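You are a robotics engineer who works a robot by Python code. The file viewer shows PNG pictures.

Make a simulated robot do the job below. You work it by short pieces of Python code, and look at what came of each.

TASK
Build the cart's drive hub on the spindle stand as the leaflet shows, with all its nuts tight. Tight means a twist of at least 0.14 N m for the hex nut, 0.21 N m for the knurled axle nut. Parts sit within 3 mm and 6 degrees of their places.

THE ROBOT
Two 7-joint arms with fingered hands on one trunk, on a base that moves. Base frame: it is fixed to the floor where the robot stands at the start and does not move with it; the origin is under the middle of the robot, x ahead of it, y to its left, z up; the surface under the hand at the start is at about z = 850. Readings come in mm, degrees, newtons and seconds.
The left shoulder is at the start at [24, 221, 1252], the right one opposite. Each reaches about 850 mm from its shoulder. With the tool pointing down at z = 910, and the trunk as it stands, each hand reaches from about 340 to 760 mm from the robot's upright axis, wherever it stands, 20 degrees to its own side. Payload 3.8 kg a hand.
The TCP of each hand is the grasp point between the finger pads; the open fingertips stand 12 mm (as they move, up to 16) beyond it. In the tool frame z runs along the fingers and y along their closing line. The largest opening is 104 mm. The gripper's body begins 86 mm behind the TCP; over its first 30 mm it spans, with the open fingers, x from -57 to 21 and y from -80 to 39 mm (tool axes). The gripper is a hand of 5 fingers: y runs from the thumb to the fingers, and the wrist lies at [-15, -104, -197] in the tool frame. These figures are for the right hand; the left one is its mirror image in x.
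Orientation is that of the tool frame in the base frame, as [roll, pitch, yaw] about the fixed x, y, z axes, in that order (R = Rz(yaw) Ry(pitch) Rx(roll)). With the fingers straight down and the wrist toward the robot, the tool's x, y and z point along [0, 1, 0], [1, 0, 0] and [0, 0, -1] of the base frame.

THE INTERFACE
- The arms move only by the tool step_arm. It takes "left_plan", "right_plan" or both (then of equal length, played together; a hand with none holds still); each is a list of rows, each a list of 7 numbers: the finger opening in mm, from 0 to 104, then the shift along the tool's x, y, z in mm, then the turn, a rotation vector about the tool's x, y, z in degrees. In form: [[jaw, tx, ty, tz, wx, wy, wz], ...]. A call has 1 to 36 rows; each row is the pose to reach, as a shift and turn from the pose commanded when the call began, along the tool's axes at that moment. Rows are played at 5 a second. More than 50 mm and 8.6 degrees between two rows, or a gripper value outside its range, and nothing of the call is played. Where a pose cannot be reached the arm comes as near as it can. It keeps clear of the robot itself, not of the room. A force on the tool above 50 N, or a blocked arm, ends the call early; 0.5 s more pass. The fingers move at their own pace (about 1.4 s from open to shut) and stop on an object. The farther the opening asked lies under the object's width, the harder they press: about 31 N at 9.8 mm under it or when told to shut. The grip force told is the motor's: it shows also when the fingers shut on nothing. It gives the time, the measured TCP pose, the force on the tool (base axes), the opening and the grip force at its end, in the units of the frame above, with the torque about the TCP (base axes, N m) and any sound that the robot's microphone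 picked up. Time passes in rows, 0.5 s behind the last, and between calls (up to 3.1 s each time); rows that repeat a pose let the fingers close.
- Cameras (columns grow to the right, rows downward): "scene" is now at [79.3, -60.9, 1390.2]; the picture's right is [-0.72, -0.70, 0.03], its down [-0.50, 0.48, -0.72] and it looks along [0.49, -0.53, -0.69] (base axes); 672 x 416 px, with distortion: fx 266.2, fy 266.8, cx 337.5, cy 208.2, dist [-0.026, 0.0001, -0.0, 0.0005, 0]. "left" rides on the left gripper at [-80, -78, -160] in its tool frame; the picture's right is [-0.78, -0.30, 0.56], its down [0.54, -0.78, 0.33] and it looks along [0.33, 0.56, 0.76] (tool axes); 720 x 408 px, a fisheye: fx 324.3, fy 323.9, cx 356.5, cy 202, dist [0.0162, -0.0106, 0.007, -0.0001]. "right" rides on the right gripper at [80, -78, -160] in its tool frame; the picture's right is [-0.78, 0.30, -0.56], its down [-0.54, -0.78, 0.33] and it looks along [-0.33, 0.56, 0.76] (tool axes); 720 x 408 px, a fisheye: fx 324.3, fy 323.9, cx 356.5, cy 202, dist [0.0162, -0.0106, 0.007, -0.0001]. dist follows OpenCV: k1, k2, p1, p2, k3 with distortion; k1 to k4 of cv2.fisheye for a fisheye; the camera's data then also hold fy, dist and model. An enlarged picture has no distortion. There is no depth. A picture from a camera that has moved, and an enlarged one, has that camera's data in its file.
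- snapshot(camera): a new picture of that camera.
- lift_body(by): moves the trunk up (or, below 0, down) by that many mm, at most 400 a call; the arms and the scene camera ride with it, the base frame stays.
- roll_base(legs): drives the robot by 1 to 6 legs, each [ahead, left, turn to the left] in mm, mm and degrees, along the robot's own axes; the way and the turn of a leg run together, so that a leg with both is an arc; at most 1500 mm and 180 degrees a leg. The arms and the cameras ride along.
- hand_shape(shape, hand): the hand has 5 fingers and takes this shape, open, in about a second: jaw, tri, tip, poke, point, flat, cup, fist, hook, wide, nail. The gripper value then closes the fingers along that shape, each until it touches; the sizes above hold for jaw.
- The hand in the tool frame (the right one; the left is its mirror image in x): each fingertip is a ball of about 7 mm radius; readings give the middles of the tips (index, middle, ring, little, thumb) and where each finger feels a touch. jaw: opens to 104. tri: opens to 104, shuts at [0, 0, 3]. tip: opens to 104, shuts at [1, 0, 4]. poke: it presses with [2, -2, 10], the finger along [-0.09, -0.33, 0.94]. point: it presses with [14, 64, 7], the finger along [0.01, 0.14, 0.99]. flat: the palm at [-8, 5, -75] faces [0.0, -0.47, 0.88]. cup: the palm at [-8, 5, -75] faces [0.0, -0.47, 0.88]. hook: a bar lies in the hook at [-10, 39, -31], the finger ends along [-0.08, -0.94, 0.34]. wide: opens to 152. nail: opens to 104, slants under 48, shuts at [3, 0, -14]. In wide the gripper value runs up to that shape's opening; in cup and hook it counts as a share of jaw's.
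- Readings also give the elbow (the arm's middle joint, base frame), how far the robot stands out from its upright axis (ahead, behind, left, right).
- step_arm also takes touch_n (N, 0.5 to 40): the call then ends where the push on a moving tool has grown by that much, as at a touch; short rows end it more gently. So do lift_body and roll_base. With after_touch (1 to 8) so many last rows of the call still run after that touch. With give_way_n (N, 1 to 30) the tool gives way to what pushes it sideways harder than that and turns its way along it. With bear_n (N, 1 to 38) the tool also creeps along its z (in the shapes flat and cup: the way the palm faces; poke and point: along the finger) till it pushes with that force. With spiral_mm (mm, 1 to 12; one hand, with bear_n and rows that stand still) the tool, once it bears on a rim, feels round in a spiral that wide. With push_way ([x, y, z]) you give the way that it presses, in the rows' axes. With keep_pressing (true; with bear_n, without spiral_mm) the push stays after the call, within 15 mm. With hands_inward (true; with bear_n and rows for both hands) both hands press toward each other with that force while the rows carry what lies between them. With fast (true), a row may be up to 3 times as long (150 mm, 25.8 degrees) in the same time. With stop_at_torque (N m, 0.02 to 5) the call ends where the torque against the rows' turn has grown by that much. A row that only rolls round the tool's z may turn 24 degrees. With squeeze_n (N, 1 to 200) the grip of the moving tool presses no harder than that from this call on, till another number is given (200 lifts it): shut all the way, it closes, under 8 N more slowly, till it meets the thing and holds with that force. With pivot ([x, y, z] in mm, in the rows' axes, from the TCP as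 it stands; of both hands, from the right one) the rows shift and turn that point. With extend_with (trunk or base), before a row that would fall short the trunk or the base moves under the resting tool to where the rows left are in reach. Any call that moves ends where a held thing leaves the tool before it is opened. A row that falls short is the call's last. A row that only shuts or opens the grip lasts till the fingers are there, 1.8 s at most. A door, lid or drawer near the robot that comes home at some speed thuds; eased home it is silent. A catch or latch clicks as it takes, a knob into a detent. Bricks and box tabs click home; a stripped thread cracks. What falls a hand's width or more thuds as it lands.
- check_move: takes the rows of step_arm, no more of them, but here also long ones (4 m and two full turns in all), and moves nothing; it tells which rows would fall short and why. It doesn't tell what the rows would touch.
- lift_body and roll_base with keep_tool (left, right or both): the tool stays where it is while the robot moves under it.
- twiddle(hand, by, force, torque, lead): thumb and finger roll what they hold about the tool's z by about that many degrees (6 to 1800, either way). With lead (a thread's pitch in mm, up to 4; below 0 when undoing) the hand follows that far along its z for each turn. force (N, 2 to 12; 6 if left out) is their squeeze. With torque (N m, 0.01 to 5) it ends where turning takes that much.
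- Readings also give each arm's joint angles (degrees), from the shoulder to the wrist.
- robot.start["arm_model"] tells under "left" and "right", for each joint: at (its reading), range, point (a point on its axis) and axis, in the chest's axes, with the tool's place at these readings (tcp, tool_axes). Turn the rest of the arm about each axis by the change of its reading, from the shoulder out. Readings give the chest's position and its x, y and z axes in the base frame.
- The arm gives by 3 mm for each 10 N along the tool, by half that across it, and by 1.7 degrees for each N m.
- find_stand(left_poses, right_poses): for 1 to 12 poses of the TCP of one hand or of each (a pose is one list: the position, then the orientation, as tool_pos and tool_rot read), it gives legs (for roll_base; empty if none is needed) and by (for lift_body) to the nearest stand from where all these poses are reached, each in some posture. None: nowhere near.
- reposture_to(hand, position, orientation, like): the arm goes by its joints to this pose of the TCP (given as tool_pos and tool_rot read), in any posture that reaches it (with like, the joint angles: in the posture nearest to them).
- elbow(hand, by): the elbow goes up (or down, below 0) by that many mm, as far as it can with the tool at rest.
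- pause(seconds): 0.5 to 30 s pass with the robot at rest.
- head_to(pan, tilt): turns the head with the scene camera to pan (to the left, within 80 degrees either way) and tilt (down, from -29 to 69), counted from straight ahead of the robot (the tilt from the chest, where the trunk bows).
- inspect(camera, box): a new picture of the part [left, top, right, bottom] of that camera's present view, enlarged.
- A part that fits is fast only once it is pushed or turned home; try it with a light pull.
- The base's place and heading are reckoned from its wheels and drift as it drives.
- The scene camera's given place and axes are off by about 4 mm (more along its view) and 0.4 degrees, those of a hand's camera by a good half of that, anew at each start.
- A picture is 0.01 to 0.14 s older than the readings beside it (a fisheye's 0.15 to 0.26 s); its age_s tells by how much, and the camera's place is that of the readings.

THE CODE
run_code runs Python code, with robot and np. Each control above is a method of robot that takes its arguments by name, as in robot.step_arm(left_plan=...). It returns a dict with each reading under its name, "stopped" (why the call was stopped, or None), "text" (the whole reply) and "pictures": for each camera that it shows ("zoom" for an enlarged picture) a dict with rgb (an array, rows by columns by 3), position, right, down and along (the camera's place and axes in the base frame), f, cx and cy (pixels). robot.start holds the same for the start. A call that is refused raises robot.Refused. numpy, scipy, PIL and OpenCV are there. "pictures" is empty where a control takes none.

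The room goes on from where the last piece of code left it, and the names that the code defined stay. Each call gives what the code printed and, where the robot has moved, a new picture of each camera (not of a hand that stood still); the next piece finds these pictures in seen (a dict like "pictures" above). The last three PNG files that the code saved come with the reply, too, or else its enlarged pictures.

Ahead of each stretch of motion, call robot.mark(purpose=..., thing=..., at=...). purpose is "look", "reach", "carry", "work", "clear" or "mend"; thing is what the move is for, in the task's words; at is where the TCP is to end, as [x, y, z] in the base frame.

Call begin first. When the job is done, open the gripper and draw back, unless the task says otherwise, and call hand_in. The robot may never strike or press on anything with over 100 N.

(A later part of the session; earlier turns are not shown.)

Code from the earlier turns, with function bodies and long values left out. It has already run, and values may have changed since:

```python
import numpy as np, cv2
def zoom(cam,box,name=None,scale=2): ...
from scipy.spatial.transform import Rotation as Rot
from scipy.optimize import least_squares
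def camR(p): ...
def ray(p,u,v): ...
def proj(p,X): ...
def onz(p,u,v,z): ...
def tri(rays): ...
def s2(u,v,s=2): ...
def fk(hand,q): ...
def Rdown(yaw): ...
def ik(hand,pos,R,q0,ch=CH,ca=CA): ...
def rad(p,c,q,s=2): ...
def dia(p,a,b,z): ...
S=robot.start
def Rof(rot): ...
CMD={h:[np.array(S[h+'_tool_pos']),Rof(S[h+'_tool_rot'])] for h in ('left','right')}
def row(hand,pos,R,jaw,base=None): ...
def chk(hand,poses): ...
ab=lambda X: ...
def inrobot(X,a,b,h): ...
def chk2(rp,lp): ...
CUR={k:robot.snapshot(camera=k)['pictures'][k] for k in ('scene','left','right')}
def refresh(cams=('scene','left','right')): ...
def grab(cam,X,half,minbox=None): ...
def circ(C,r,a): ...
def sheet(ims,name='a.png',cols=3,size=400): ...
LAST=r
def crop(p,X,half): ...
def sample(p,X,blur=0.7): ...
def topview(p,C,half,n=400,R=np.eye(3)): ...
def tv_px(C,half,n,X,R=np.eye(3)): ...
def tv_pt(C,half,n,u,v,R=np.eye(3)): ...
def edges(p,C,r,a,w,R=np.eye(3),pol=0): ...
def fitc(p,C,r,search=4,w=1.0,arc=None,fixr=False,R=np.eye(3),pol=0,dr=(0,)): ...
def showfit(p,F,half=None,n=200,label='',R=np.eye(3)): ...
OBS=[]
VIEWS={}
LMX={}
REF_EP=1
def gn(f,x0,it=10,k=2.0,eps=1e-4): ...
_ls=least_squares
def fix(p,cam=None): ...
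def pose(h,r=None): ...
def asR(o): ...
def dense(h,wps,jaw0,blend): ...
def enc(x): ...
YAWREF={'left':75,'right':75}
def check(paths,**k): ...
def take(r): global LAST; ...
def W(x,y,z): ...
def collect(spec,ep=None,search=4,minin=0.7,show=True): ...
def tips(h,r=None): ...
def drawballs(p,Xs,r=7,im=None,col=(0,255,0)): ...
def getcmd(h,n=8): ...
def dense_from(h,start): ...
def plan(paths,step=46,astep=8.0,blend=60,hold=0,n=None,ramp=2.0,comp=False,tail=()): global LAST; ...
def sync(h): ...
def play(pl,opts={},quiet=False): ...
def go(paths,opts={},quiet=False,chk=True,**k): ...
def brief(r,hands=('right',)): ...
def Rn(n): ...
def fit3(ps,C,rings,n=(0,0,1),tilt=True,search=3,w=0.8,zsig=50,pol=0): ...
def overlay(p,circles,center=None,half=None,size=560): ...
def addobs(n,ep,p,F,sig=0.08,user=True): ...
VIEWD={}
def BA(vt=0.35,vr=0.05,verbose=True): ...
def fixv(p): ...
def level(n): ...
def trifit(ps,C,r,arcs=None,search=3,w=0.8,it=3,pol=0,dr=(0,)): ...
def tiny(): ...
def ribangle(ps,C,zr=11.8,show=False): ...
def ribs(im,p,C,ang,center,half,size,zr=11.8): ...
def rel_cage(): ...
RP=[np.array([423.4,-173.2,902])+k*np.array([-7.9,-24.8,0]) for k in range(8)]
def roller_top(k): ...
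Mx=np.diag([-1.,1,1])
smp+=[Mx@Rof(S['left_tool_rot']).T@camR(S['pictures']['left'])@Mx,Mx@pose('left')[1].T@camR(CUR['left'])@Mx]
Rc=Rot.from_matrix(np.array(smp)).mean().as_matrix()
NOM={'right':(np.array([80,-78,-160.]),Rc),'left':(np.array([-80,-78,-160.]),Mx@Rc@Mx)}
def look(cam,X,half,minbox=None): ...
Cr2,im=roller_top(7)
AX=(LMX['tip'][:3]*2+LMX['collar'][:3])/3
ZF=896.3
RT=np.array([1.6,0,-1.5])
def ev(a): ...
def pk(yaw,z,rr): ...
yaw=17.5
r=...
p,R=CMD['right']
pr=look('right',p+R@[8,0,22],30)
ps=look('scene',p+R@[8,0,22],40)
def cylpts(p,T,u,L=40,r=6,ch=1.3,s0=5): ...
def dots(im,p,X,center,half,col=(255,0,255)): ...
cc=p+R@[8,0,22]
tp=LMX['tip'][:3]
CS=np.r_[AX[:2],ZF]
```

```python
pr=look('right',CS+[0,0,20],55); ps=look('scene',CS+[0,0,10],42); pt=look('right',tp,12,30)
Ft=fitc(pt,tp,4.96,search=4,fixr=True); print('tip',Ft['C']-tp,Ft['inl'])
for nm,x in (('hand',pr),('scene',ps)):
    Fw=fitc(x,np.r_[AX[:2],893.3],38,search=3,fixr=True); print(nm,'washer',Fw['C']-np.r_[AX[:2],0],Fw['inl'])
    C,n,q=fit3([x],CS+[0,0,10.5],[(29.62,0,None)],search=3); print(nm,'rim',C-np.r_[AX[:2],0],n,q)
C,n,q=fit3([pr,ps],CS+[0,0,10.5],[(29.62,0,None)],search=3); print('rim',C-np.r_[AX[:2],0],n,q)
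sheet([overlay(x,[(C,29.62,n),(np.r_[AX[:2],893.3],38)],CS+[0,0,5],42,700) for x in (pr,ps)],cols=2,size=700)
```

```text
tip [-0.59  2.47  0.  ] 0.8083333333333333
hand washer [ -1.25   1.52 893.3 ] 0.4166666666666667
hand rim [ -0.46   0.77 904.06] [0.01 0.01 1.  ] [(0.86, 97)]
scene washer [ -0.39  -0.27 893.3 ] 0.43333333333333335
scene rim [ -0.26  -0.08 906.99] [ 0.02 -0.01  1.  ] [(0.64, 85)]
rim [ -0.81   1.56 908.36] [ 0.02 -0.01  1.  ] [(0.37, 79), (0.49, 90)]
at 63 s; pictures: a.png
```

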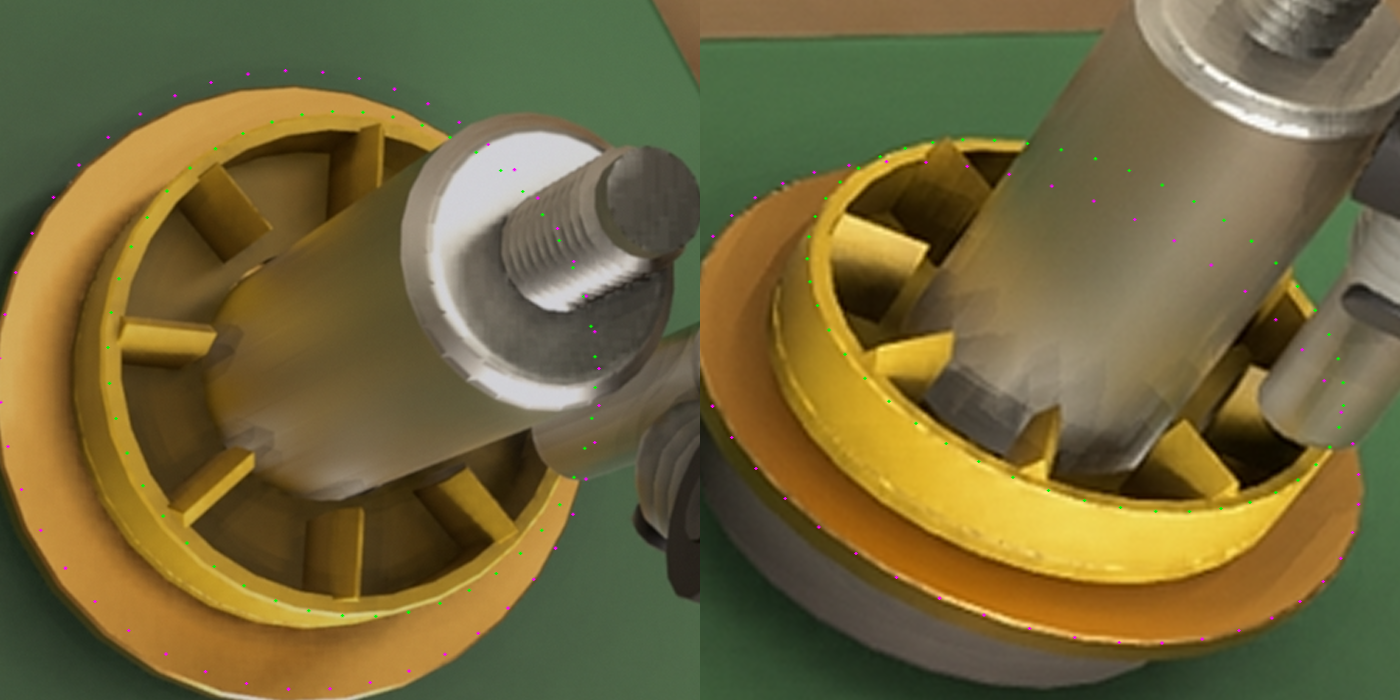

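```python
ZF=897.2; CS=np.r_[AX[:2],ZF]
def shifted(p,d): q=dict(p); q['position']=p['position']+d; return q
def vis(p,X,occl):
    ok=np.ones(len(X),bool); o=p['position']
    for kind,*a in occl:
        if kind=='ball':
            c,r=a; d=X-o; L=np.linalg.norm(d,axis=1); d=d/L[:,None]; t=np.clip(d@(c-o),0,L); ok&=np.linalg.norm(o+d*t[:,None]-c,axis=1)>r
        else:
            c,r,z0,z1=a; t=np.linspace(0,1,200)[None,:,None]; Y=X[:,None,:]+t*(o-X)[:,None,:]*0.5
            ok&=~((np.hypot(Y[...,0]-c[0],Y[...,1]-c[1])<r)&(Y[...,2]>z0)&(Y[...,2]<z1)).any(1)
    return ok
def handocc(h='right'):
    p,R=CMD[h]; f=np.array(LAST[h+'_fingertips']); out=[]
    for i,dv in ((0,np.array([0.12,0.62,-0.77])),(4,np.array([0.05,-0.3,-0.95]))):
        for s_ in np.arange(-2,60,5): out.append(('ball',p+R@(f[i]+s_*dv),8.5+max(0,s_-8)*0.2))
    return out
def silfit(ps,T,u,occl,prior=(3,3,1.0),search=(1.8,1.0,0.6),topC=None):
    T0=np.array(T,float); x=np.r_[0,0,0,u[:2]/-u[2]*40]
    mk=lambda x:(T0+x[:3],np.array([x[3]/40,x[4]/40,-1]))
    for w in search:
        D=[]
        for p in ps:
            X,N=cylpts(p,*mk(x)); ok=vis(p,X+0.5*N,occl); s_=np.linspace(-w,w,31)
            I=sample(p,X[:,None,:]+s_[None,:,None]*N[:,None,:],1.0); g=np.nan_to_num(np.linalg.norm(np.gradient(I,axis=1),axis=2))*np.exp(-0.5*(s_/w/0.9)**2)
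            i=g.argmax(1); ok&=(i>0)&(i<30); E=proj(p,X+s_[i][:,None]*N); nn=proj(p,X+N)-proj(p,X)
            tt=np.gradient(proj(p,X),axis=0); tt[15]=tt[14]; tt[16]=tt[17]; tt[31]=tt[30]; tt[32]=tt[33]; nn=np.stack([-tt[:,1],tt[:,0]],1); nn/=np.linalg.norm(nn,axis=1)[:,None]
            D.append((p,ok,E,nn*((T0-p['position'])@p['along']/p['f'])))
        def f(x,split=False):
            out=[((proj(p,cylpts(p,*mk(x))[0])-E)*nn).sum(1)[ok] for p,ok,E,nn in D]
            if split: return out
            ex=[x[:3]/prior*0.15,x[3:]/6*0.15]
            if topC is not None: o,d=topC; ex.append(np.cross(T0+x[:3]-o,d)*1.0)
            return np.concatenate(out+ex)
        x=_ls(f,x,loss='cauchy',f_scale=0.15).x
    T,u=mk(x); return T,u/np.linalg.norm(u),[(int((np.abs(e)<0.25).sum()),len(e)) for e in f(x,True)]
SPIN=lambda:[('cyl',AX,15.3,880,956),('cyl',AX,6.3,950,977)]
p,R=CMD['right']; cc=p+R@[3,0,22]
pr=look('right',cc,24,30); ps=look('scene',cc,24,24); dcam=tp-Ft['C']; prs=shifted(pr,dcam)
T0=p+R@RT+dcam
Ftop=fitc(prs,T0,4.6,search=2,w=0.5,dr=(-.1,0,.1)); print('top',Ftop['C']-T0,Ftop['inl']); dd=Ftop['C']-prs['position']; topC=(prs['position'],dd/np.linalg.norm(dd))
def polar(X): d=X-AX; return np.array([np.hypot(d[0],d[1]),np.degrees(np.arctan2(d[1],d[0]))%360,X[2]])
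for use in ([prs],[prs,ps]):
    T,u,q=silfit(use,T0,R[:,2],SPIN()+[(k,c+dcam,r_) for k,c,r_ in handocc()],topC=topC,prior=(3,3,0.5 if len(use)==1 else 3)); print('top',polar(T),'bottom',polar(T+40*u),q,'u tool',R.T@u*40)
print('ribs',ribangle([shifted(look('right',CS+[0,0,10],36),dcam)],CS,13),ribangle([look('scene',CS+[0,0,10],36)],CS,13))
sheet([dots(overlay(x,[],cc,28,600),x,cylpts(x,T,u)[0],cc,28) for x in (prs,ps)],cols=2,size=600)
```

```text
top [0.74 0.41 0.  ] 0.825
top [ 25.71 203.14 954.5 ] bottom [ 25.71 203.14 914.5 ] [(11, 12)] u tool [ 0. -0. 40.]
top [ 25.71 203.14 954.5 ] bottom [ 25.71 203.14 914.5 ] [(11, 12), (31, 36)] u tool [-0. -0. 40.]
ribs (np.float64(39.5), np.float64(1.948543878736831)) (np.float64(41.0), np.float64(2.509698232474054))
at 63 s; pictures: a.png
```

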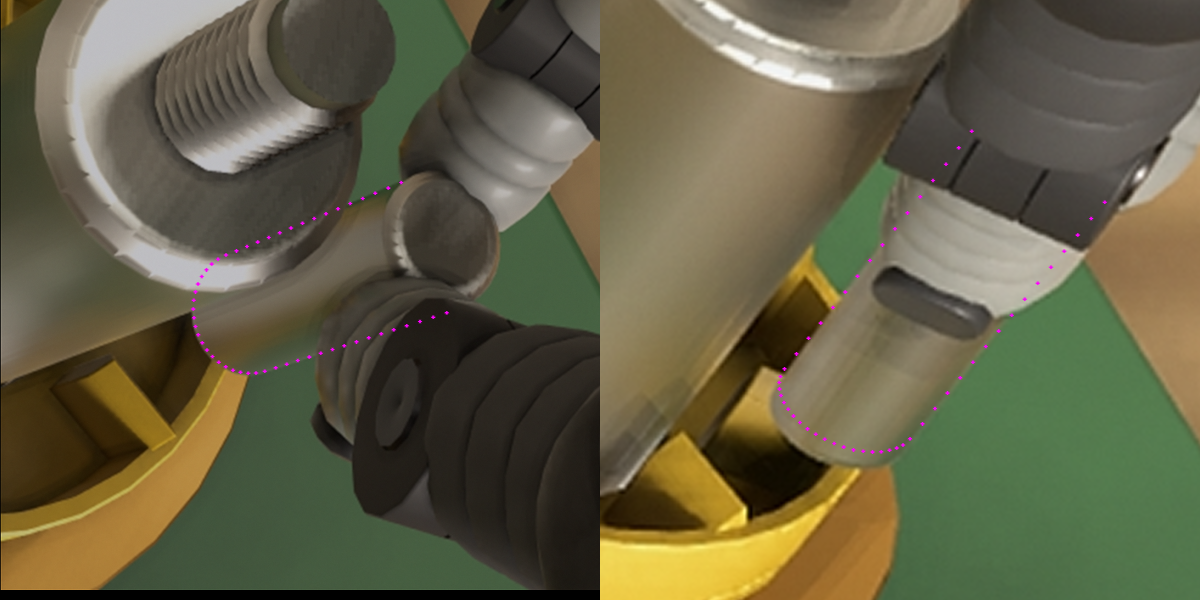

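```python
_ls0=least_squares
def _ls(f,x0,**k):
    x0=np.array(x0,float); s=_ls0(lambda d:f(x0+d),np.zeros(len(x0)),**k); s.x=s.x+x0; return s
for use in ([prs],[prs,ps]):
    T,u,q=silfit(use,T0,R[:,2],SPIN()+[(k,c+dcam,r_) for k,c,r_ in handocc()],topC=topC,prior=(3,3,0.5 if len(use)==1 else 3),search=(2.5,1.5,1.0,0.6)); print('top',polar(T),'bottom',polar(T+40*u),q,'u tool',R.T@u*40, 'top in tool, world',R.T@(T-p))
sheet([dots(overlay(x,[],cc,28,600),x,cylpts(x,T,u)[0],cc,28) for x in (prs,ps)],cols=2,size=500)
```

```text
top [ 24.88 202.95 954.49] bottom [ 25.65 202.59 914.5 ] [(13, 13)] u tool [-0.78 -0.09 39.99] top in tool, world [ 2.24  2.36 -1.49]
top [ 25.24 203.56 951.76] bottom [ 26.02 204.4  911.77] [(5, 11), (37, 37)] u tool [-0.73  0.46 39.99] top in tool, world [1.9  2.67 1.24]
at 63 s; pictures: a.png
```

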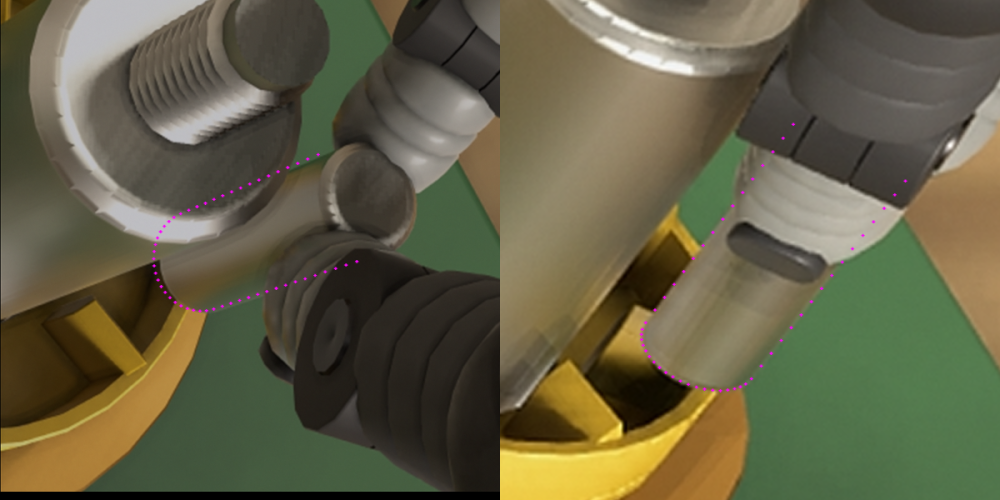

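```python
p,R=CMD['right']
Rt=R@Rot.from_rotvec([0,np.radians(3),0]).as_matrix(); print('foot shift',R.T@(Rt-R)@[0,0,38.5])
tg=p+R@[3.0,-1.3,0]
r=go({'right':[(tg,Rt,0),(np.r_[tg[:2],933],Rt,0)]},step=3.5,blend=1,ramp=2,astep=1.5,opts=dict(touch_n=2.5))
refresh(('scene','right')); p,R=CMD['right']; cc=p+R@[3,0,18]
pr=look('right',cc,30,30); ps=look('scene',cc,30,24)
sheet([overlay(x,[],cc,34,500) for x in (pr,ps)],cols=2,size=500)
```

```text
foot shift [ 2.01 -0.   -0.05]
t=66.0 stopped=stopped in row 10 (right hand): the force on the tool changed by as much as was asked; the commanded pose now lies on the row's line, as far along as the tool got
 right pos [321.1, -854.8, 935.9] rot [-179.9, -3.0, 17.5] F [0.4, 0.2, 1.4] M [-0.01, -0.03, 0.01] gap 9.8 grip 10.1 q [45, 76, -57, 110, 37, -80, 97]
 right_touch: [[1.3, 5.8, 3.2], -, -, -, [0.4, -5.1, 1.9]]
  meas-cmd [0.73 0.49 1.39] cmd [ 320.37 -855.29  934.51] rows 10
  meas-target [0.75 0.64 2.9 ]
at 66 s; pictures: scene, right, a.png
```

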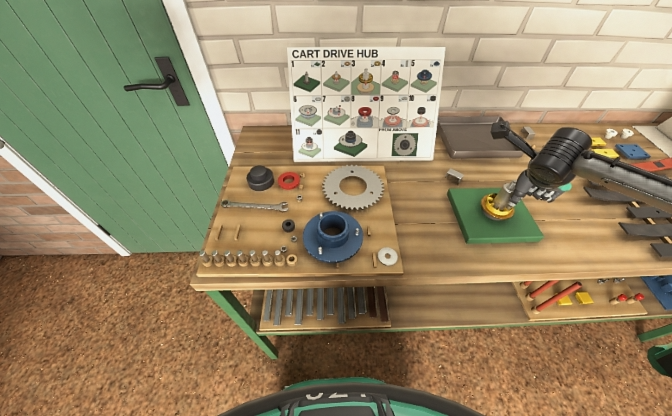

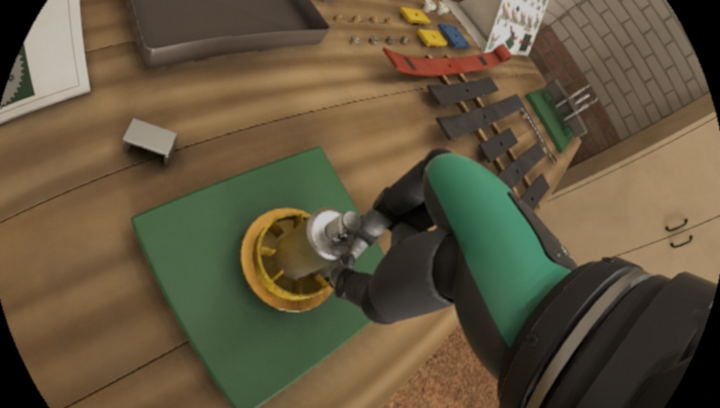

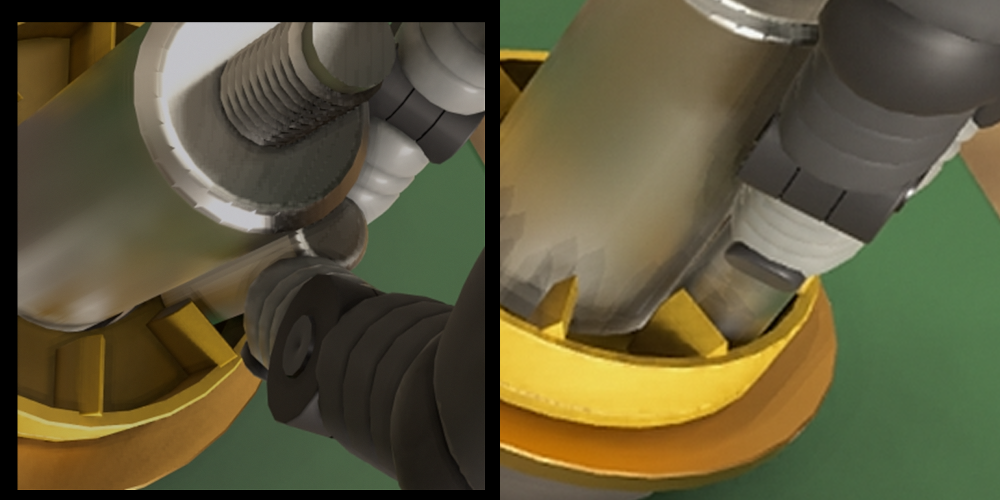

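```python
def addobs_t(n,p,F,t,sig=0.08):
    global LAST
    sv=LAST; LAST={'time_s':t}; addobs(n,REF_EP,p,F,sig); LAST=sv
addobs_t('tip',pt,Ft,63.1)
def to_roller(k,ypick,num,yvia=None):
    p,R=CMD['right']; y0=YAWREF['right']; out=np.r_[(p-AX)[:2],0]; out/=np.linalg.norm(out)
    robot.mark(purpose='clear',thing='roller %d of 8'%(num-1),at=(p+[0,0,60]).tolist())
    play({'right_plan':[[21,0,0,0,0,0,0]]},quiet=True)
    g=RP[k]-0.5*ev(ypick)
    robot.mark(purpose='reach',thing='roller %d of 8'%num,at=[g[0],g[1],900.5])
    a=np.r_[(p+4*out)[:2],965]; b=np.r_[(p+12*out)[:2],1015]; mid=(b+g)/2+[30,0,0]; mid[2]=1010
    r=go({'right':[(a,y0,22),(b,y0,23),(mid,yvia if yvia is not None else 0.35*y0+0.65*ypick,24),([g[0],g[1],965],ypick,24),([g[0],g[1],916],ypick,24)]},blend=[15,25,120,35],ramp=2.5,hold=1)
    refresh(('scene','right'))
    return roller_top(k)
Cr,im=to_roller(6,70,2)
ims=collect({'right':['knurl','red']}); s,ix=BA()
ps=look('scene',CS+[0,0,20],40)
sheet([im,overlay(ps,[],CS+[0,0,20],45,400)],cols=2,size=400)
```

```text
t=71.4 stopped=None
 right pos [378.6, -321.1, 916.4] rot [179.7, 0.0, 69.8] F [-0.2, -0.3, 0.3] M [-0.01, 0.0, 0.02] gap 24.7 grip 0.0 q [57, 7, -84, 103, 18, -100, 91]
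  meas-cmd [2.77 1.37 0.4 ] cmd [ 375.83 -322.47  916.  ] rows 18
  meas-target [2.77 1.37 0.4 ]
roller 6 seen [-1.07 -0.13] r 4.80 inl 0.79
right knurl d [-2.26  0.73] dr 0.03 inl 1.00 
right red d [-2.81  1.72] dr -0.10 inl 0.96 
cost 37.6 obs 105 rms mm 0.067 worst [('collar', ('scene', 1), 0.24, 0.21), ('collar', ('left', 1), 0.18, -0.22), ('collar', ('scene', 0), 0.16, 0.04)]
scene [-4.02 -0.19 -0.58 -0.01  0.13  0.07] +- [0.74 0.78 0.62 0.07 0.06 0.05]
left [-0.22 -0.43 -4.44 -0.44 -0.08  0.  ] +- [0.77 0.82 0.75 0.07 0.07 0.07]
right [ 0.19 -2.06 -6.55 -0.   -0.1   0.04] +- [0.6  0.64 0.54 0.08 0.07 0.06]
('right', 1) [-0.99 -0.32 -0.7   0.    0.04  0.02]
('right', 1) [-0.55 -0.63  0.88 -0.05 -0.    0.1 ]
('right', 1) [-0.27  0.14 -0.38  0.02 -0.   -0.03]
('right', 1) [-0.23  0.05  0.22  0.01  0.04  0.17]
('right', 1) [ 0.13 -0.62  0.35 -0.02 -0.    0.01]
('right', 1) [ 1.37  0.1   0.14 -0.01 -0.09 -0.17]
at 71 s; pictures: scene, right, a.png
```

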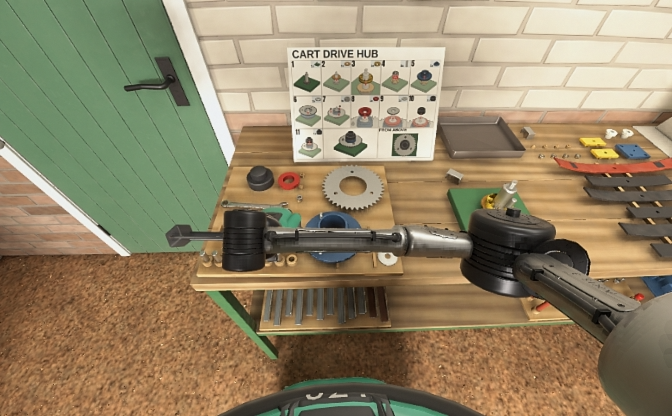

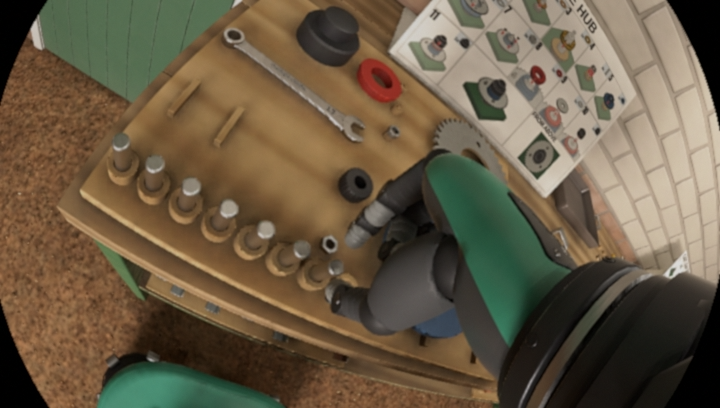

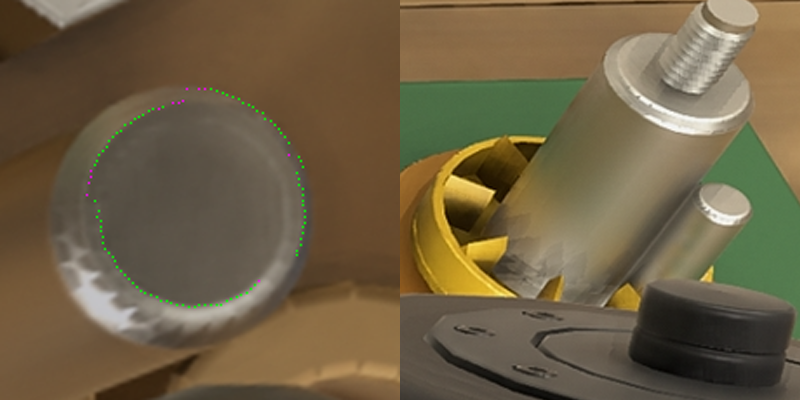

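```python
def grip_roller(k,ypick,z=900.4,gain=0.8):
    Cr,im=roller_top(k); p,R=CMD['right']; d=(Cr-0.6*ev(ypick)-p)*gain; tg=np.r_[(p+d)[:2],z]
    r=go({'right':[(tg+[0,0,6],ypick,22),(tg,ypick,20)]},step=6,blend=4,ramp=1.5,tail=(0,0),opts=dict(squeeze_n=10))
    refresh(('right',)); Cr,im=roller_top(k); p,R=CMD['right']; rt=R.T@(Cr-p); print('top in tool',rt,'tips',r['right_fingertips'][0],r['right_fingertips'][4])
    t=r.get('right_touch'); assert t and t[0] and t[4] and 6<r['right_finger_gap']<13, 'no grip'
    return rt
def carry_roller(yaw,num,rt,yvia=None,z=953):
    robot.mark(purpose='carry',thing='roller %d of 8 into the cage'%num,at=pk(yaw,936,21.5).tolist())
    p=CMD['right'][0]; y0=YAWREF['right']; b=pk(yaw,1035,36); mid=(p+b)/2+[30,0,0]; mid[2]=1035
    r=go({'right':[([p[0],p[1],1000],y0,0),(mid,yvia if yvia is not None else 0.55*y0+0.45*yaw,0),(b,yaw,0),(pk(yaw,985,29),yaw,0),(pk(yaw,z,26),yaw,0)]},blend=[45,100,20,15],ramp=3,hold=1)
    return measure_roller(rt)
def measure_roller(rt):
    refresh(('scene','right')); p,R=CMD['right']; tp=LMX['tip'][:3]; cc=p+R@[3,0,22]
    pt=look('right',tp,12,30); Ft=fitc(pt,tp,4.96,search=4,fixr=True); print('tip',Ft['C']-tp,Ft['inl'],'in tool',(R.T@(Ft['C']-tp))[:2])
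    if Ft['inl']>0.7: addobs('tip',REF_EP,pt,Ft)
    dcam=tp-Ft['C']; prs=shifted(look('right',cc,24,30),dcam); T0=p+R@rt+dcam
    Ftop=fitc(prs,T0,4.6,search=1.5,w=0.5,dr=(-.1,0,.1)); dd=Ftop['C']-prs['position']; topC=(prs['position'],dd/np.linalg.norm(dd)); print('top moved',R.T@(Ftop['C']-T0),Ftop['inl'])
    T,u,q=silfit([prs],T0,R[:,2],SPIN()+[(k,c+dcam,r_) for k,c,r_ in handocc()],topC=topC,prior=(3,3,0.3),search=(3,1.5,1.0,0.6))
    pcg=shifted(look('right',CS+[0,0,10],36),dcam); ra=ribangle([pcg],CS,13)
    print('top',polar(T),'foot',polar(T+40*u),q,'lean',(R.T@u*40)[:2],'ribs',ra)
    ps=look('scene',cc,30,24)
    sheet([dots(overlay(x,[],cc,32,450),x,cylpts(x,T,u)[0],cc,32) for x in (prs,ps)]+[ribs(overlay(pcg,[],CS+[0,0,10],42,450),pcg,CS,ra[0],CS+[0,0,10],42,450,13)],cols=3,size=450)
    return T,u,ra[0]
rt=grip_roller(6,70)
T,u,ra=carry_roller(-72,2,rt)
```

```text
roller 6 seen [-0.11  0.64] r 4.79 inl 0.80
t=74.1 stopped=None
 right pos [376.3, -321.6, 900.7] rot [179.7, -0.1, 69.8] F [-0.3, -0.2, -0.4] M [0.01, 0.0, 0.0] gap 8.8 grip 9.7 q [56, 7, -86, 102, 16, -99, 91]
 left_mean force: [0.01, -0.28, 0.17] | right_mean force: [0.28, 0.1, -0.06] | right_touch: [[0.5, 6.7, 3.8], -, -, -, [0.7, -4.8, 3.1]]
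  meas-cmd [0.59 0.44 0.3 ] cmd [ 375.71 -322.04  900.4 ] rows 7
  meas-target [0.59 0.44 0.3 ]
roller 6 seen [1.48 1.3 ] r 4.78 inl 0.82
top in tool [ 1.86  1.2  -1.6 ] tips [0.8, 10.9, 3.4] [0.5, -11.2, 2.3]
t=79.3 stopped=None
 right pos [335.2, -823.8, 953.0] rot [179.9, 0.1, -71.8] F [0.1, -0.4, 0.5] M [0.02, -0.01, -0.04] gap 8.4 grip 9.3 q [99, 43, -119, 68, 97, -105, 168]
 right_touch: [[1.6, 5.5, 3.8], -, -, -, [0.5, -4.7, 3.3]]
  meas-cmd [-0.09 -0.02  0.  ] cmd [ 335.29 -823.78  953.  ] rows 25
  meas-target [-0.09 -0.02  0.  ]
tip [ 0.05 -1.47  0.  ] 0.975 in tool [1.41 0.41]
top moved [ 0.09 -0.39 -0.  ] 0.8166666666666667
top [ 26.37 108.98 954.62] foot [ 26.31 106.68 914.63] [(18, 19)] lean [ 0.06 -1.06] ribs (np.float64(40.0), np.float64(2.309533022779523))
at 79 s; pictures: scene, right, a.png
```

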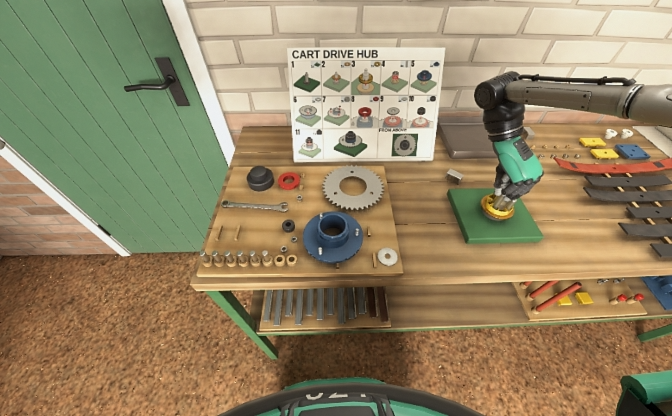

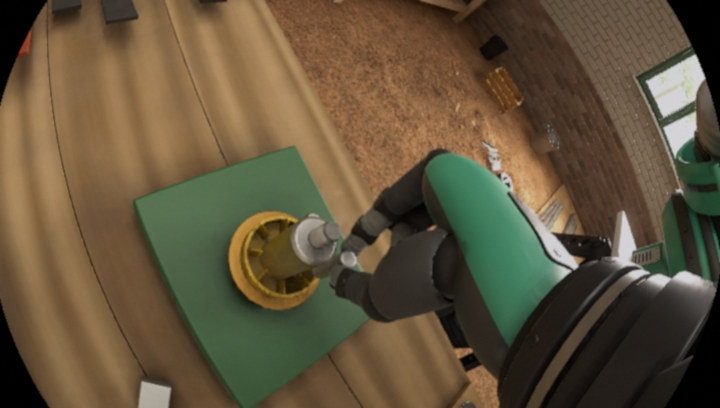

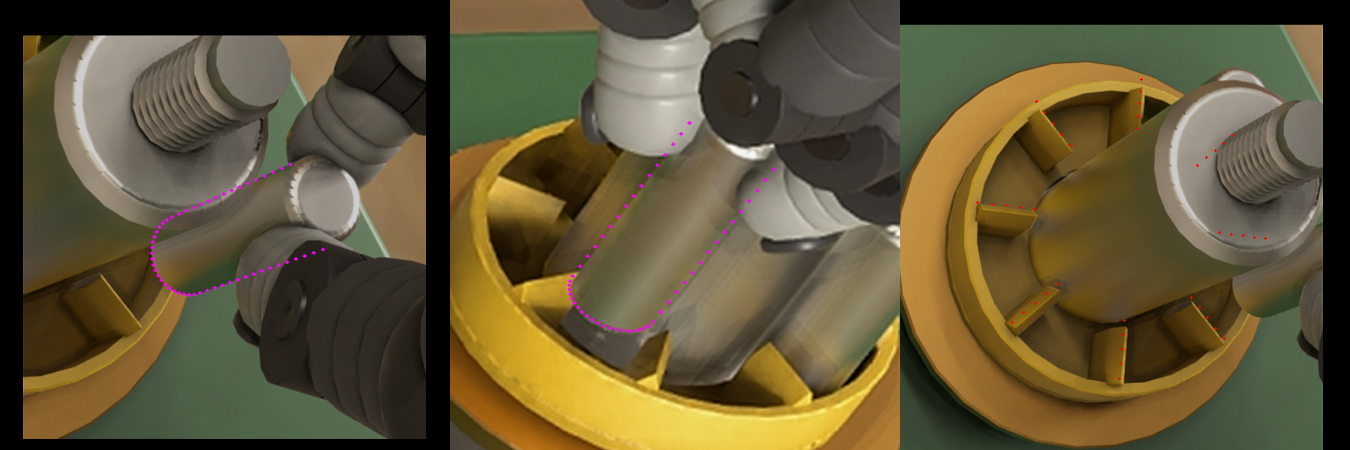

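```python
def insert_roller(T,u,phi,zend=933,touch=2.5,lean=1.3,rfoot=21.1):
    p,R=CMD['right']; ud=np.r_[-ev(phi)[:2]*lean,-40]; ud/=np.linalg.norm(ud)
    Rr=Rot.from_rotvec(np.cross(u,ud)).as_matrix(); Rt=Rr@R; foot=p+Rr@(T+40*u-p); d=AX+rfoot*ev(phi)-foot; d[2]=0; tg=p+d
    print('turn',np.degrees(R.T@np.cross(u,ud)),'shift',R.T@d)
    r=go({'right':[(tg,Rt,0),(np.r_[tg[:2],zend],Rt,0)]},step=3.5,blend=1,ramp=2,astep=1.5,opts=dict(touch_n=touch))
    refresh(('scene','right')); p,R=CMD['right']; cc=p+R@[3,0,18]
    pr=look('right',cc,30,30); ps=look('scene',cc,30,24)
    sheet([overlay(x,[],cc,34,400) for x in (pr,ps)],cols=2,size=400)
    return r
s,ix=BA()
r=insert_roller(T,u,108)
```

```text
cost 38.0 obs 106 rms mm 0.066 worst [('collar', ('scene', 1), 0.24, 0.21), ('collar', ('left', 1), 0.17, -0.22), ('collar', ('scene', 0), 0.16, 0.04)]
scene [-3.65 -0.31 -0.67 -0.01  0.14  0.08] +- [0.64 0.7  0.59 0.07 0.05 0.05]
left [-0.01 -0.73 -4.61 -0.43 -0.08  0.01] +- [0.71 0.72 0.72 0.07 0.07 0.06]
right [ 0.59 -1.83 -6.5  -0.02 -0.1   0.05] +- [0.42 0.46 0.5  0.08 0.07 0.06]
('right', 1) [-0.57 -0.68  0.85 -0.05  0.    0.1 ]
('right', 1) [-0.3   0.09 -0.41  0.02 -0.   -0.03]
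('right', 1) [-0.16  0.08  0.2   0.01  0.04  0.17]
('right', 1) [ 0.42 -0.91  0.44 -0.03 -0.01  0.01]
('right', 1) [ 1.5   0.12  0.12 -0.01 -0.09 -0.17]
('right', 1) [-0.02  0.4   0.09  0.01  0.   -0.01]
turn [-1.52  1.77  0.05] shift [ 4.02 -0.41 -0.  ]
t=81.9 stopped=stopped in row 10 (right hand): the force on the tool changed by as much as was asked; the commanded pose now lies on the row's line, as far along as the tool got
 right pos [337.2, -827.8, 934.8] rot [178.5, -1.9, -72.2] F [-0.6, 1.3, 0.7] M [-0.02, 0.0, -0.03] gap 8.4 grip 10.6 q [97, 41, -122, 65, 96, -103, 169]
 right_touch: [[0.7, 6.0, 3.8], -, -, -, [0.7, -4.8, 2.2]]
  meas-cmd [ 0.61 -0.26  0.27] cmd [ 336.59 -827.54  934.53] rows 10
  meas-target [ 0.28 -0.32  1.8 ]
at 82 s; pictures: scene, right, a.png
```

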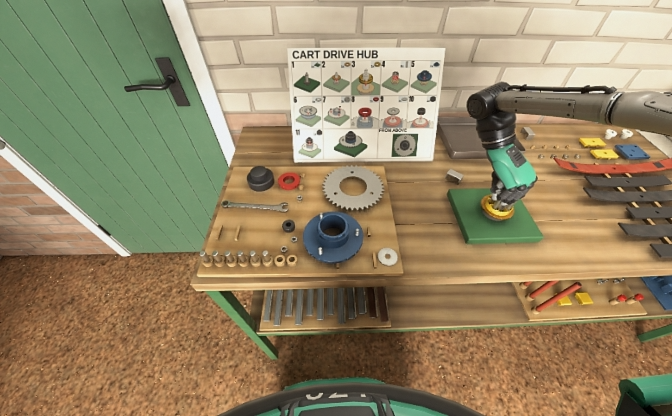

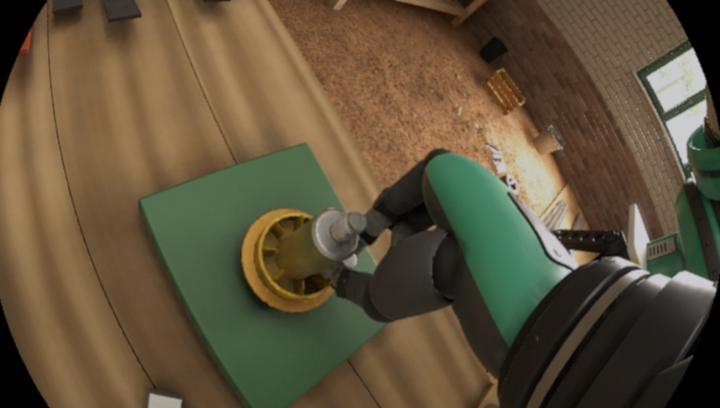

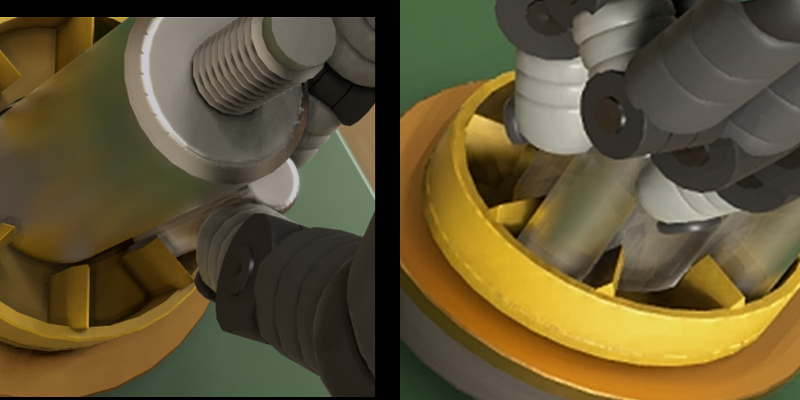

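```python
Cr,im=to_roller(5,80,3,yvia=20)
rt=grip_roller(5,80)
T,u,ra=carry_roller(108,3,rt)
```

```text
t=88.9 stopped=None
 right pos [383.0, -298.0, 917.5] rot [-179.8, -0.2, 80.0] F [1.0, -0.4, 0.6] M [-0.04, 0.0, -0.01] gap 23.7 grip 0.0 q [95, -1, -115, 101, 49, -74, 112]
  meas-cmd [-0.81 -0.31  1.5 ] cmd [ 383.81 -297.69  916.  ] rows 25
  meas-target [-0.81 -0.31  1.5 ]
roller 5 seen [1.39 1.33] r 4.80 inl 0.82
roller 5 seen [1.4  1.33] r 4.79 inl 0.84
t=91.8 stopped=None
 right pos [385.5, -297.0, 901.0] rot [-179.8, -0.2, 80.0] F [-0.7, 0.1, 0.1] M [-0.04, -0.02, 0.0] gap 8.4 grip 10.4 q [92, -1, -116, 99, 46, -74, 111]
 left_mean force: [-0.37, -0.27, 0.01] | right_mean force: [-0.24, -0.04, -0.15] | right_touch: [[1.2, 7.1, 4.7], -, -, -, [-0.5, -4.7, 3.3]]
  meas-cmd [ 0.58 -0.29  0.6 ] cmd [ 384.92 -296.71  900.4 ] rows 7
  meas-target [ 0.58 -0.29  0.6 ]
roller 5 seen [ 2.61 -0.87] r 4.93 inl 0.65
top in tool [-1.06  1.81 -1.6 ] tips [1.4, 11.3, 3.3] [-0.4, -10.4, 2.7]
t=96.2 stopped=None
 right pos [353.3, -876.2, 951.7] rot [-180.0, -0.2, 108.0] F [-0.4, 0.0, -1.0] M [-0.02, -0.03, -0.03] gap 8.4 grip 9.4 q [97, 78, -113, 84, 119, -41, -43]
 right_touch: [[1.7, 7.0, 3.3], -, -, -, [0.3, -4.7, 2.9]]
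  meas-cmd [ 1.32 -1.06 -1.3 ] cmd [ 351.98 -875.14  953.  ] rows 21
  meas-target [ 1.32 -1.06 -1.3 ]
tip [-2.87  1.5   0.  ] 0.9416666666666667 in tool [ 2.31 -2.26]
top moved [0.03 0.43 0.  ] 0.7
top [ 30.6  296.5  954.63] foot [ 29.97 291.72 914.72] [(24, 24)] lean [ 0.35 -2.58] ribs (np.float64(40.0), np.float64(1.9100287982942379))
at 96 s; pictures: scene, right, a.png
```

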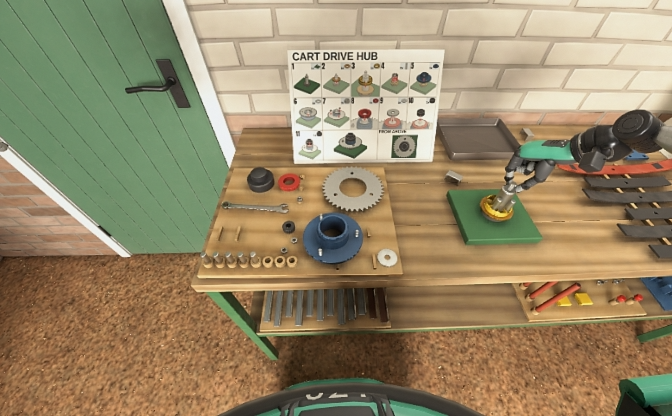

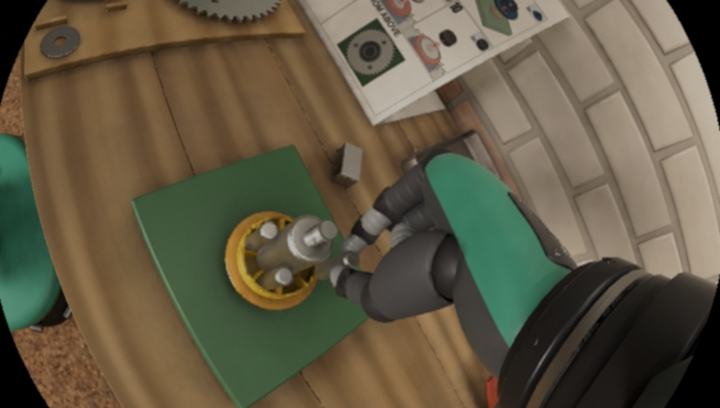

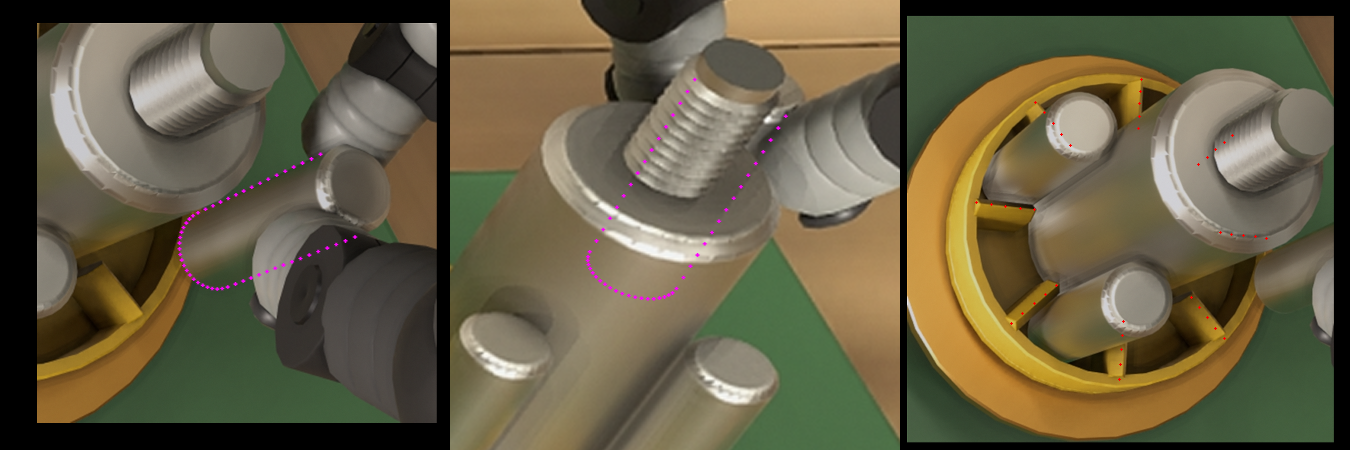

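```python
ims=collect({'right':['washer','sh3','sprk'],'scene':['washer','tip','hub','sh1','red']},minin=0.6)
s,ix=BA(); print(LAST['chest position'],LAST['trunk travel left (down, up)'],LAST['right_elbow'])
p,R=CMD['right']; cc=p+R@[3,0,0]
ps=fixv(look('scene',cc,30,24)); prv=fixv(look('right',p+R@[3,0,22],24,30)); dv=VIEWD['right',1,round(LAST['time_s'],1)]
T0=p+R@rt+dv[:3]; Ftop=fitc(prv,T0,4.6,search=2,w=0.5,dr=(-.1,0,.1)); dd=Ftop['C']-prv['position']; topC=(prv['position'],dd/np.linalg.norm(dd))
T2,u2,q=silfit([prv],T0,R[:,2],SPIN()+[(k,c+dv[:3],r_) for k,c,r_ in handocc()],topC=topC,prior=(3,3,0.3),search=(3,1.5,1.0,0.6)); print(polar(T2),polar(T2+40*u2),q)
sheet([overlay(ps,[(T2,4.6),(T2+1.3*u2,6),(T,4.6),(T+1.3*u,6)],T2,22,600),overlay(prv,[(T2,4.6),(T2+1.3*u2,6)],T2,22,600)],cols=2,size=600)
```

```text
right washer d [-1.93 -2.83] dr -0.11 inl 0.63 
right sh3 none
right sprk none
scene washer d [-0.02 -0.07] dr 0.01 inl 0.98 
scene tip d [ 0.01 -0.02] dr -0.07 inl 0.78 
scene hub d [-0.07  0.03] dr -0.00 inl 0.97 
scene sh1 d [-0.   -0.03] dr -0.01 inl 0.89 
scene red d [0.16 0.05] dr -0.03 inl 0.88 
cost 43.6 obs 113 rms mm 0.066 worst [('collar', ('scene', 1), 0.24, 0.21), ('collar', ('left', 1), 0.18, -0.22), ('collar', ('scene', 0), 0.17, 0.04)]
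scene [-3.57 -0.24 -0.67 -0.01  0.14  0.11] +- [0.63 0.69 0.57 0.07 0.05 0.05]
left [ 0.17 -0.77 -4.75 -0.42 -0.09  0.04] +- [0.7  0.71 0.71 0.07 0.07 0.06]
right [ 0.85 -1.7  -6.64 -0.01 -0.11  0.09] +- [0.41 0.44 0.49 0.07 0.07 0.05]
('right', 1) [-0.37  0.23 -0.75  0.02  0.01 -0.02]
('right', 1) [-0.14  0.16  0.11  0.01  0.04  0.17]
('right', 1) [ 0.35 -0.75  0.38 -0.02 -0.01  0.01]
('right', 1) [ 1.54  0.16  0.03 -0.   -0.09 -0.17]
('right', 1) [-0.13  0.26  0.14  0.01  0.01 -0.  ]
('right', 1) [ 0.62 -0.72  2.65  0.04 -0.04 -0.02]
[-36.9, -320.9, 1259.1] [-327.0, 129.0] [-41.9, -839.4, 1253.2]
[ 29.2  293.1  957.29] [ 28.42 288.36 917.37] [(23, 25)]
at 96 s; pictures: a.png
```

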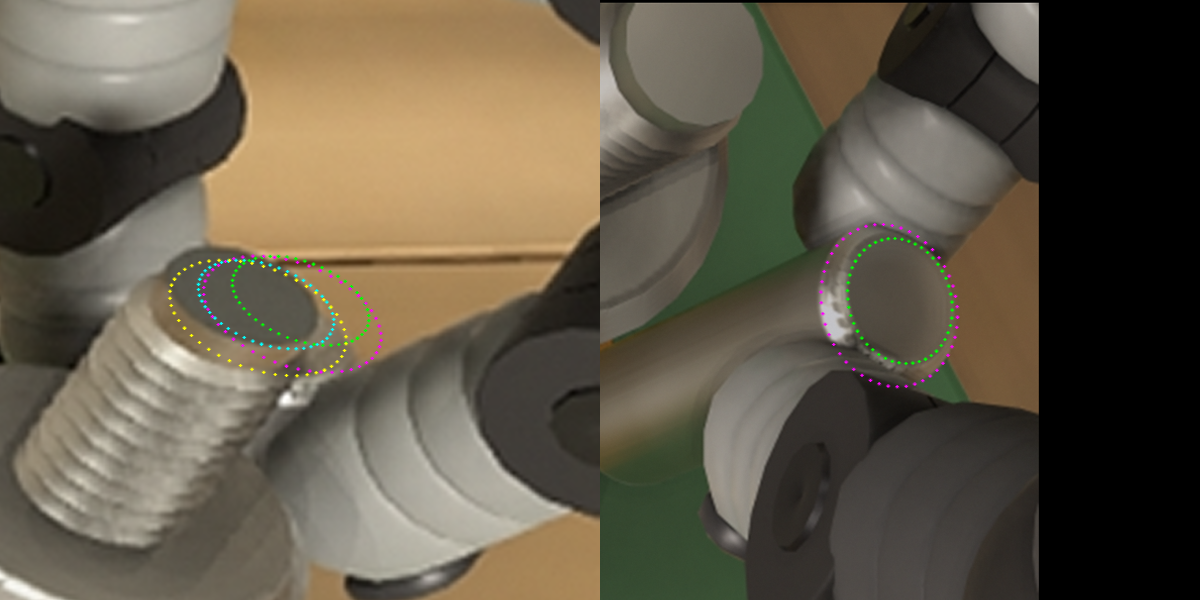

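```python
OBS[:]=[o for o in OBS if o['vid']!=('right',1,96.2)]; del VIEWS['right',1,96.2]; VIEWD.pop(('right',1,96.2))
s,ix=BA(verbose=False)
T,u,ra=measure_roller(rt)
ims=collect({'right':['washer']},minin=0.6); s,ix=BA()
```

```text
cost 39.1 obs 111 rms mm 0.066 worst [('collar', ('scene', 1), 0.24, 0.21), ('collar', ('left', 1), 0.18, -0.22), ('collar', ('scene', 0), 0.17, 0.04)]
tip [-2.86  1.5   0.  ] 0.9416666666666667 in tool [ 2.31 -2.26]
top moved [0.05 0.49 0.  ] 0.7416666666666667
top [ 30.61 296.57 954.62] foot [ 29.97 291.67 914.71] [(24, 24)] lean [ 0.36 -2.65] ribs (np.float64(40.0), np.float64(1.9203023150940806))
right washer d [-1.9  -2.74] dr -0.12 inl 0.62 
cost 43.5 obs 113 rms mm 0.066 worst [('collar', ('scene', 1), 0.24, 0.21), ('collar', ('left', 1), 0.18, -0.22), ('collar', ('scene', 0), 0.17, 0.04)]
scene [-3.57 -0.24 -0.66 -0.02  0.14  0.11] +- [0.63 0.69 0.57 0.07 0.05 0.05]
left [ 0.17 -0.78 -4.75 -0.42 -0.09  0.04] +- [0.7  0.71 0.71 0.07 0.07 0.06]
right [ 0.85 -1.71 -6.64 -0.01 -0.11  0.09] +- [0.41 0.44 0.49 0.07 0.07 0.05]
('right', 1) [-0.38  0.24 -0.75  0.02  0.01 -0.02]
('right', 1) [-0.14  0.16  0.11  0.01  0.04  0.17]
('right', 1) [ 0.35 -0.75  0.38 -0.02 -0.01  0.01]
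('right', 1) [ 1.54  0.17  0.03 -0.   -0.09 -0.17]
('right', 1) [-0.13  0.25  0.14  0.01  0.01 -0.  ]
('right', 1) [ 0.64 -0.73  2.62  0.03 -0.04 -0.02]
at 96 s; pictures: a.png
```

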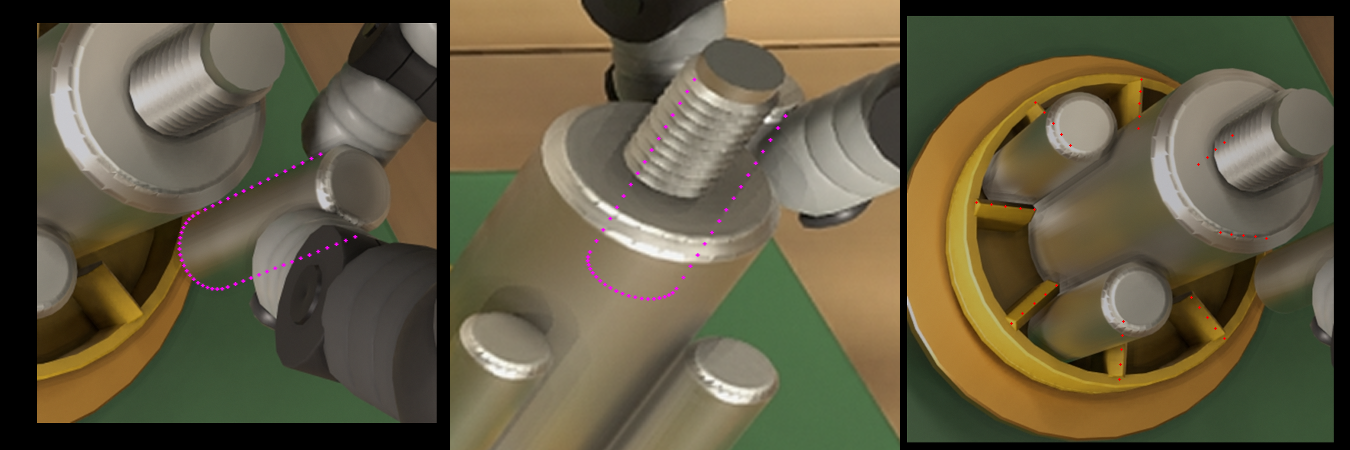

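```python
ps=fixv(look('scene',T2,15,14)); tp=LMX['tip'][:3]
p,R=CMD['right']; prv=fixv(look('right',p+R@[10,0,-10],24,30))
sheet([overlay(ps,[],T2,16,600),overlay(ps,[(T2,4.6),(T2+1.3*u2,6),(tp,4.96)],T2,16,600),overlay(prv,[(T2,4.6),(T2+1.3*u2,6),(tp,4.96)],(T2+tp)/2,20,600)],cols=3,size=500)
print(T2,tp,ps['position'],prv['position'])
```

```text
[ 355.09 -876.32  957.29] [ 343.93 -848.82  976.85] [  74.67 -351.71 1386.49] [ 250.94 -822.19 1121.71]
at 96 s; pictures: a.png
```

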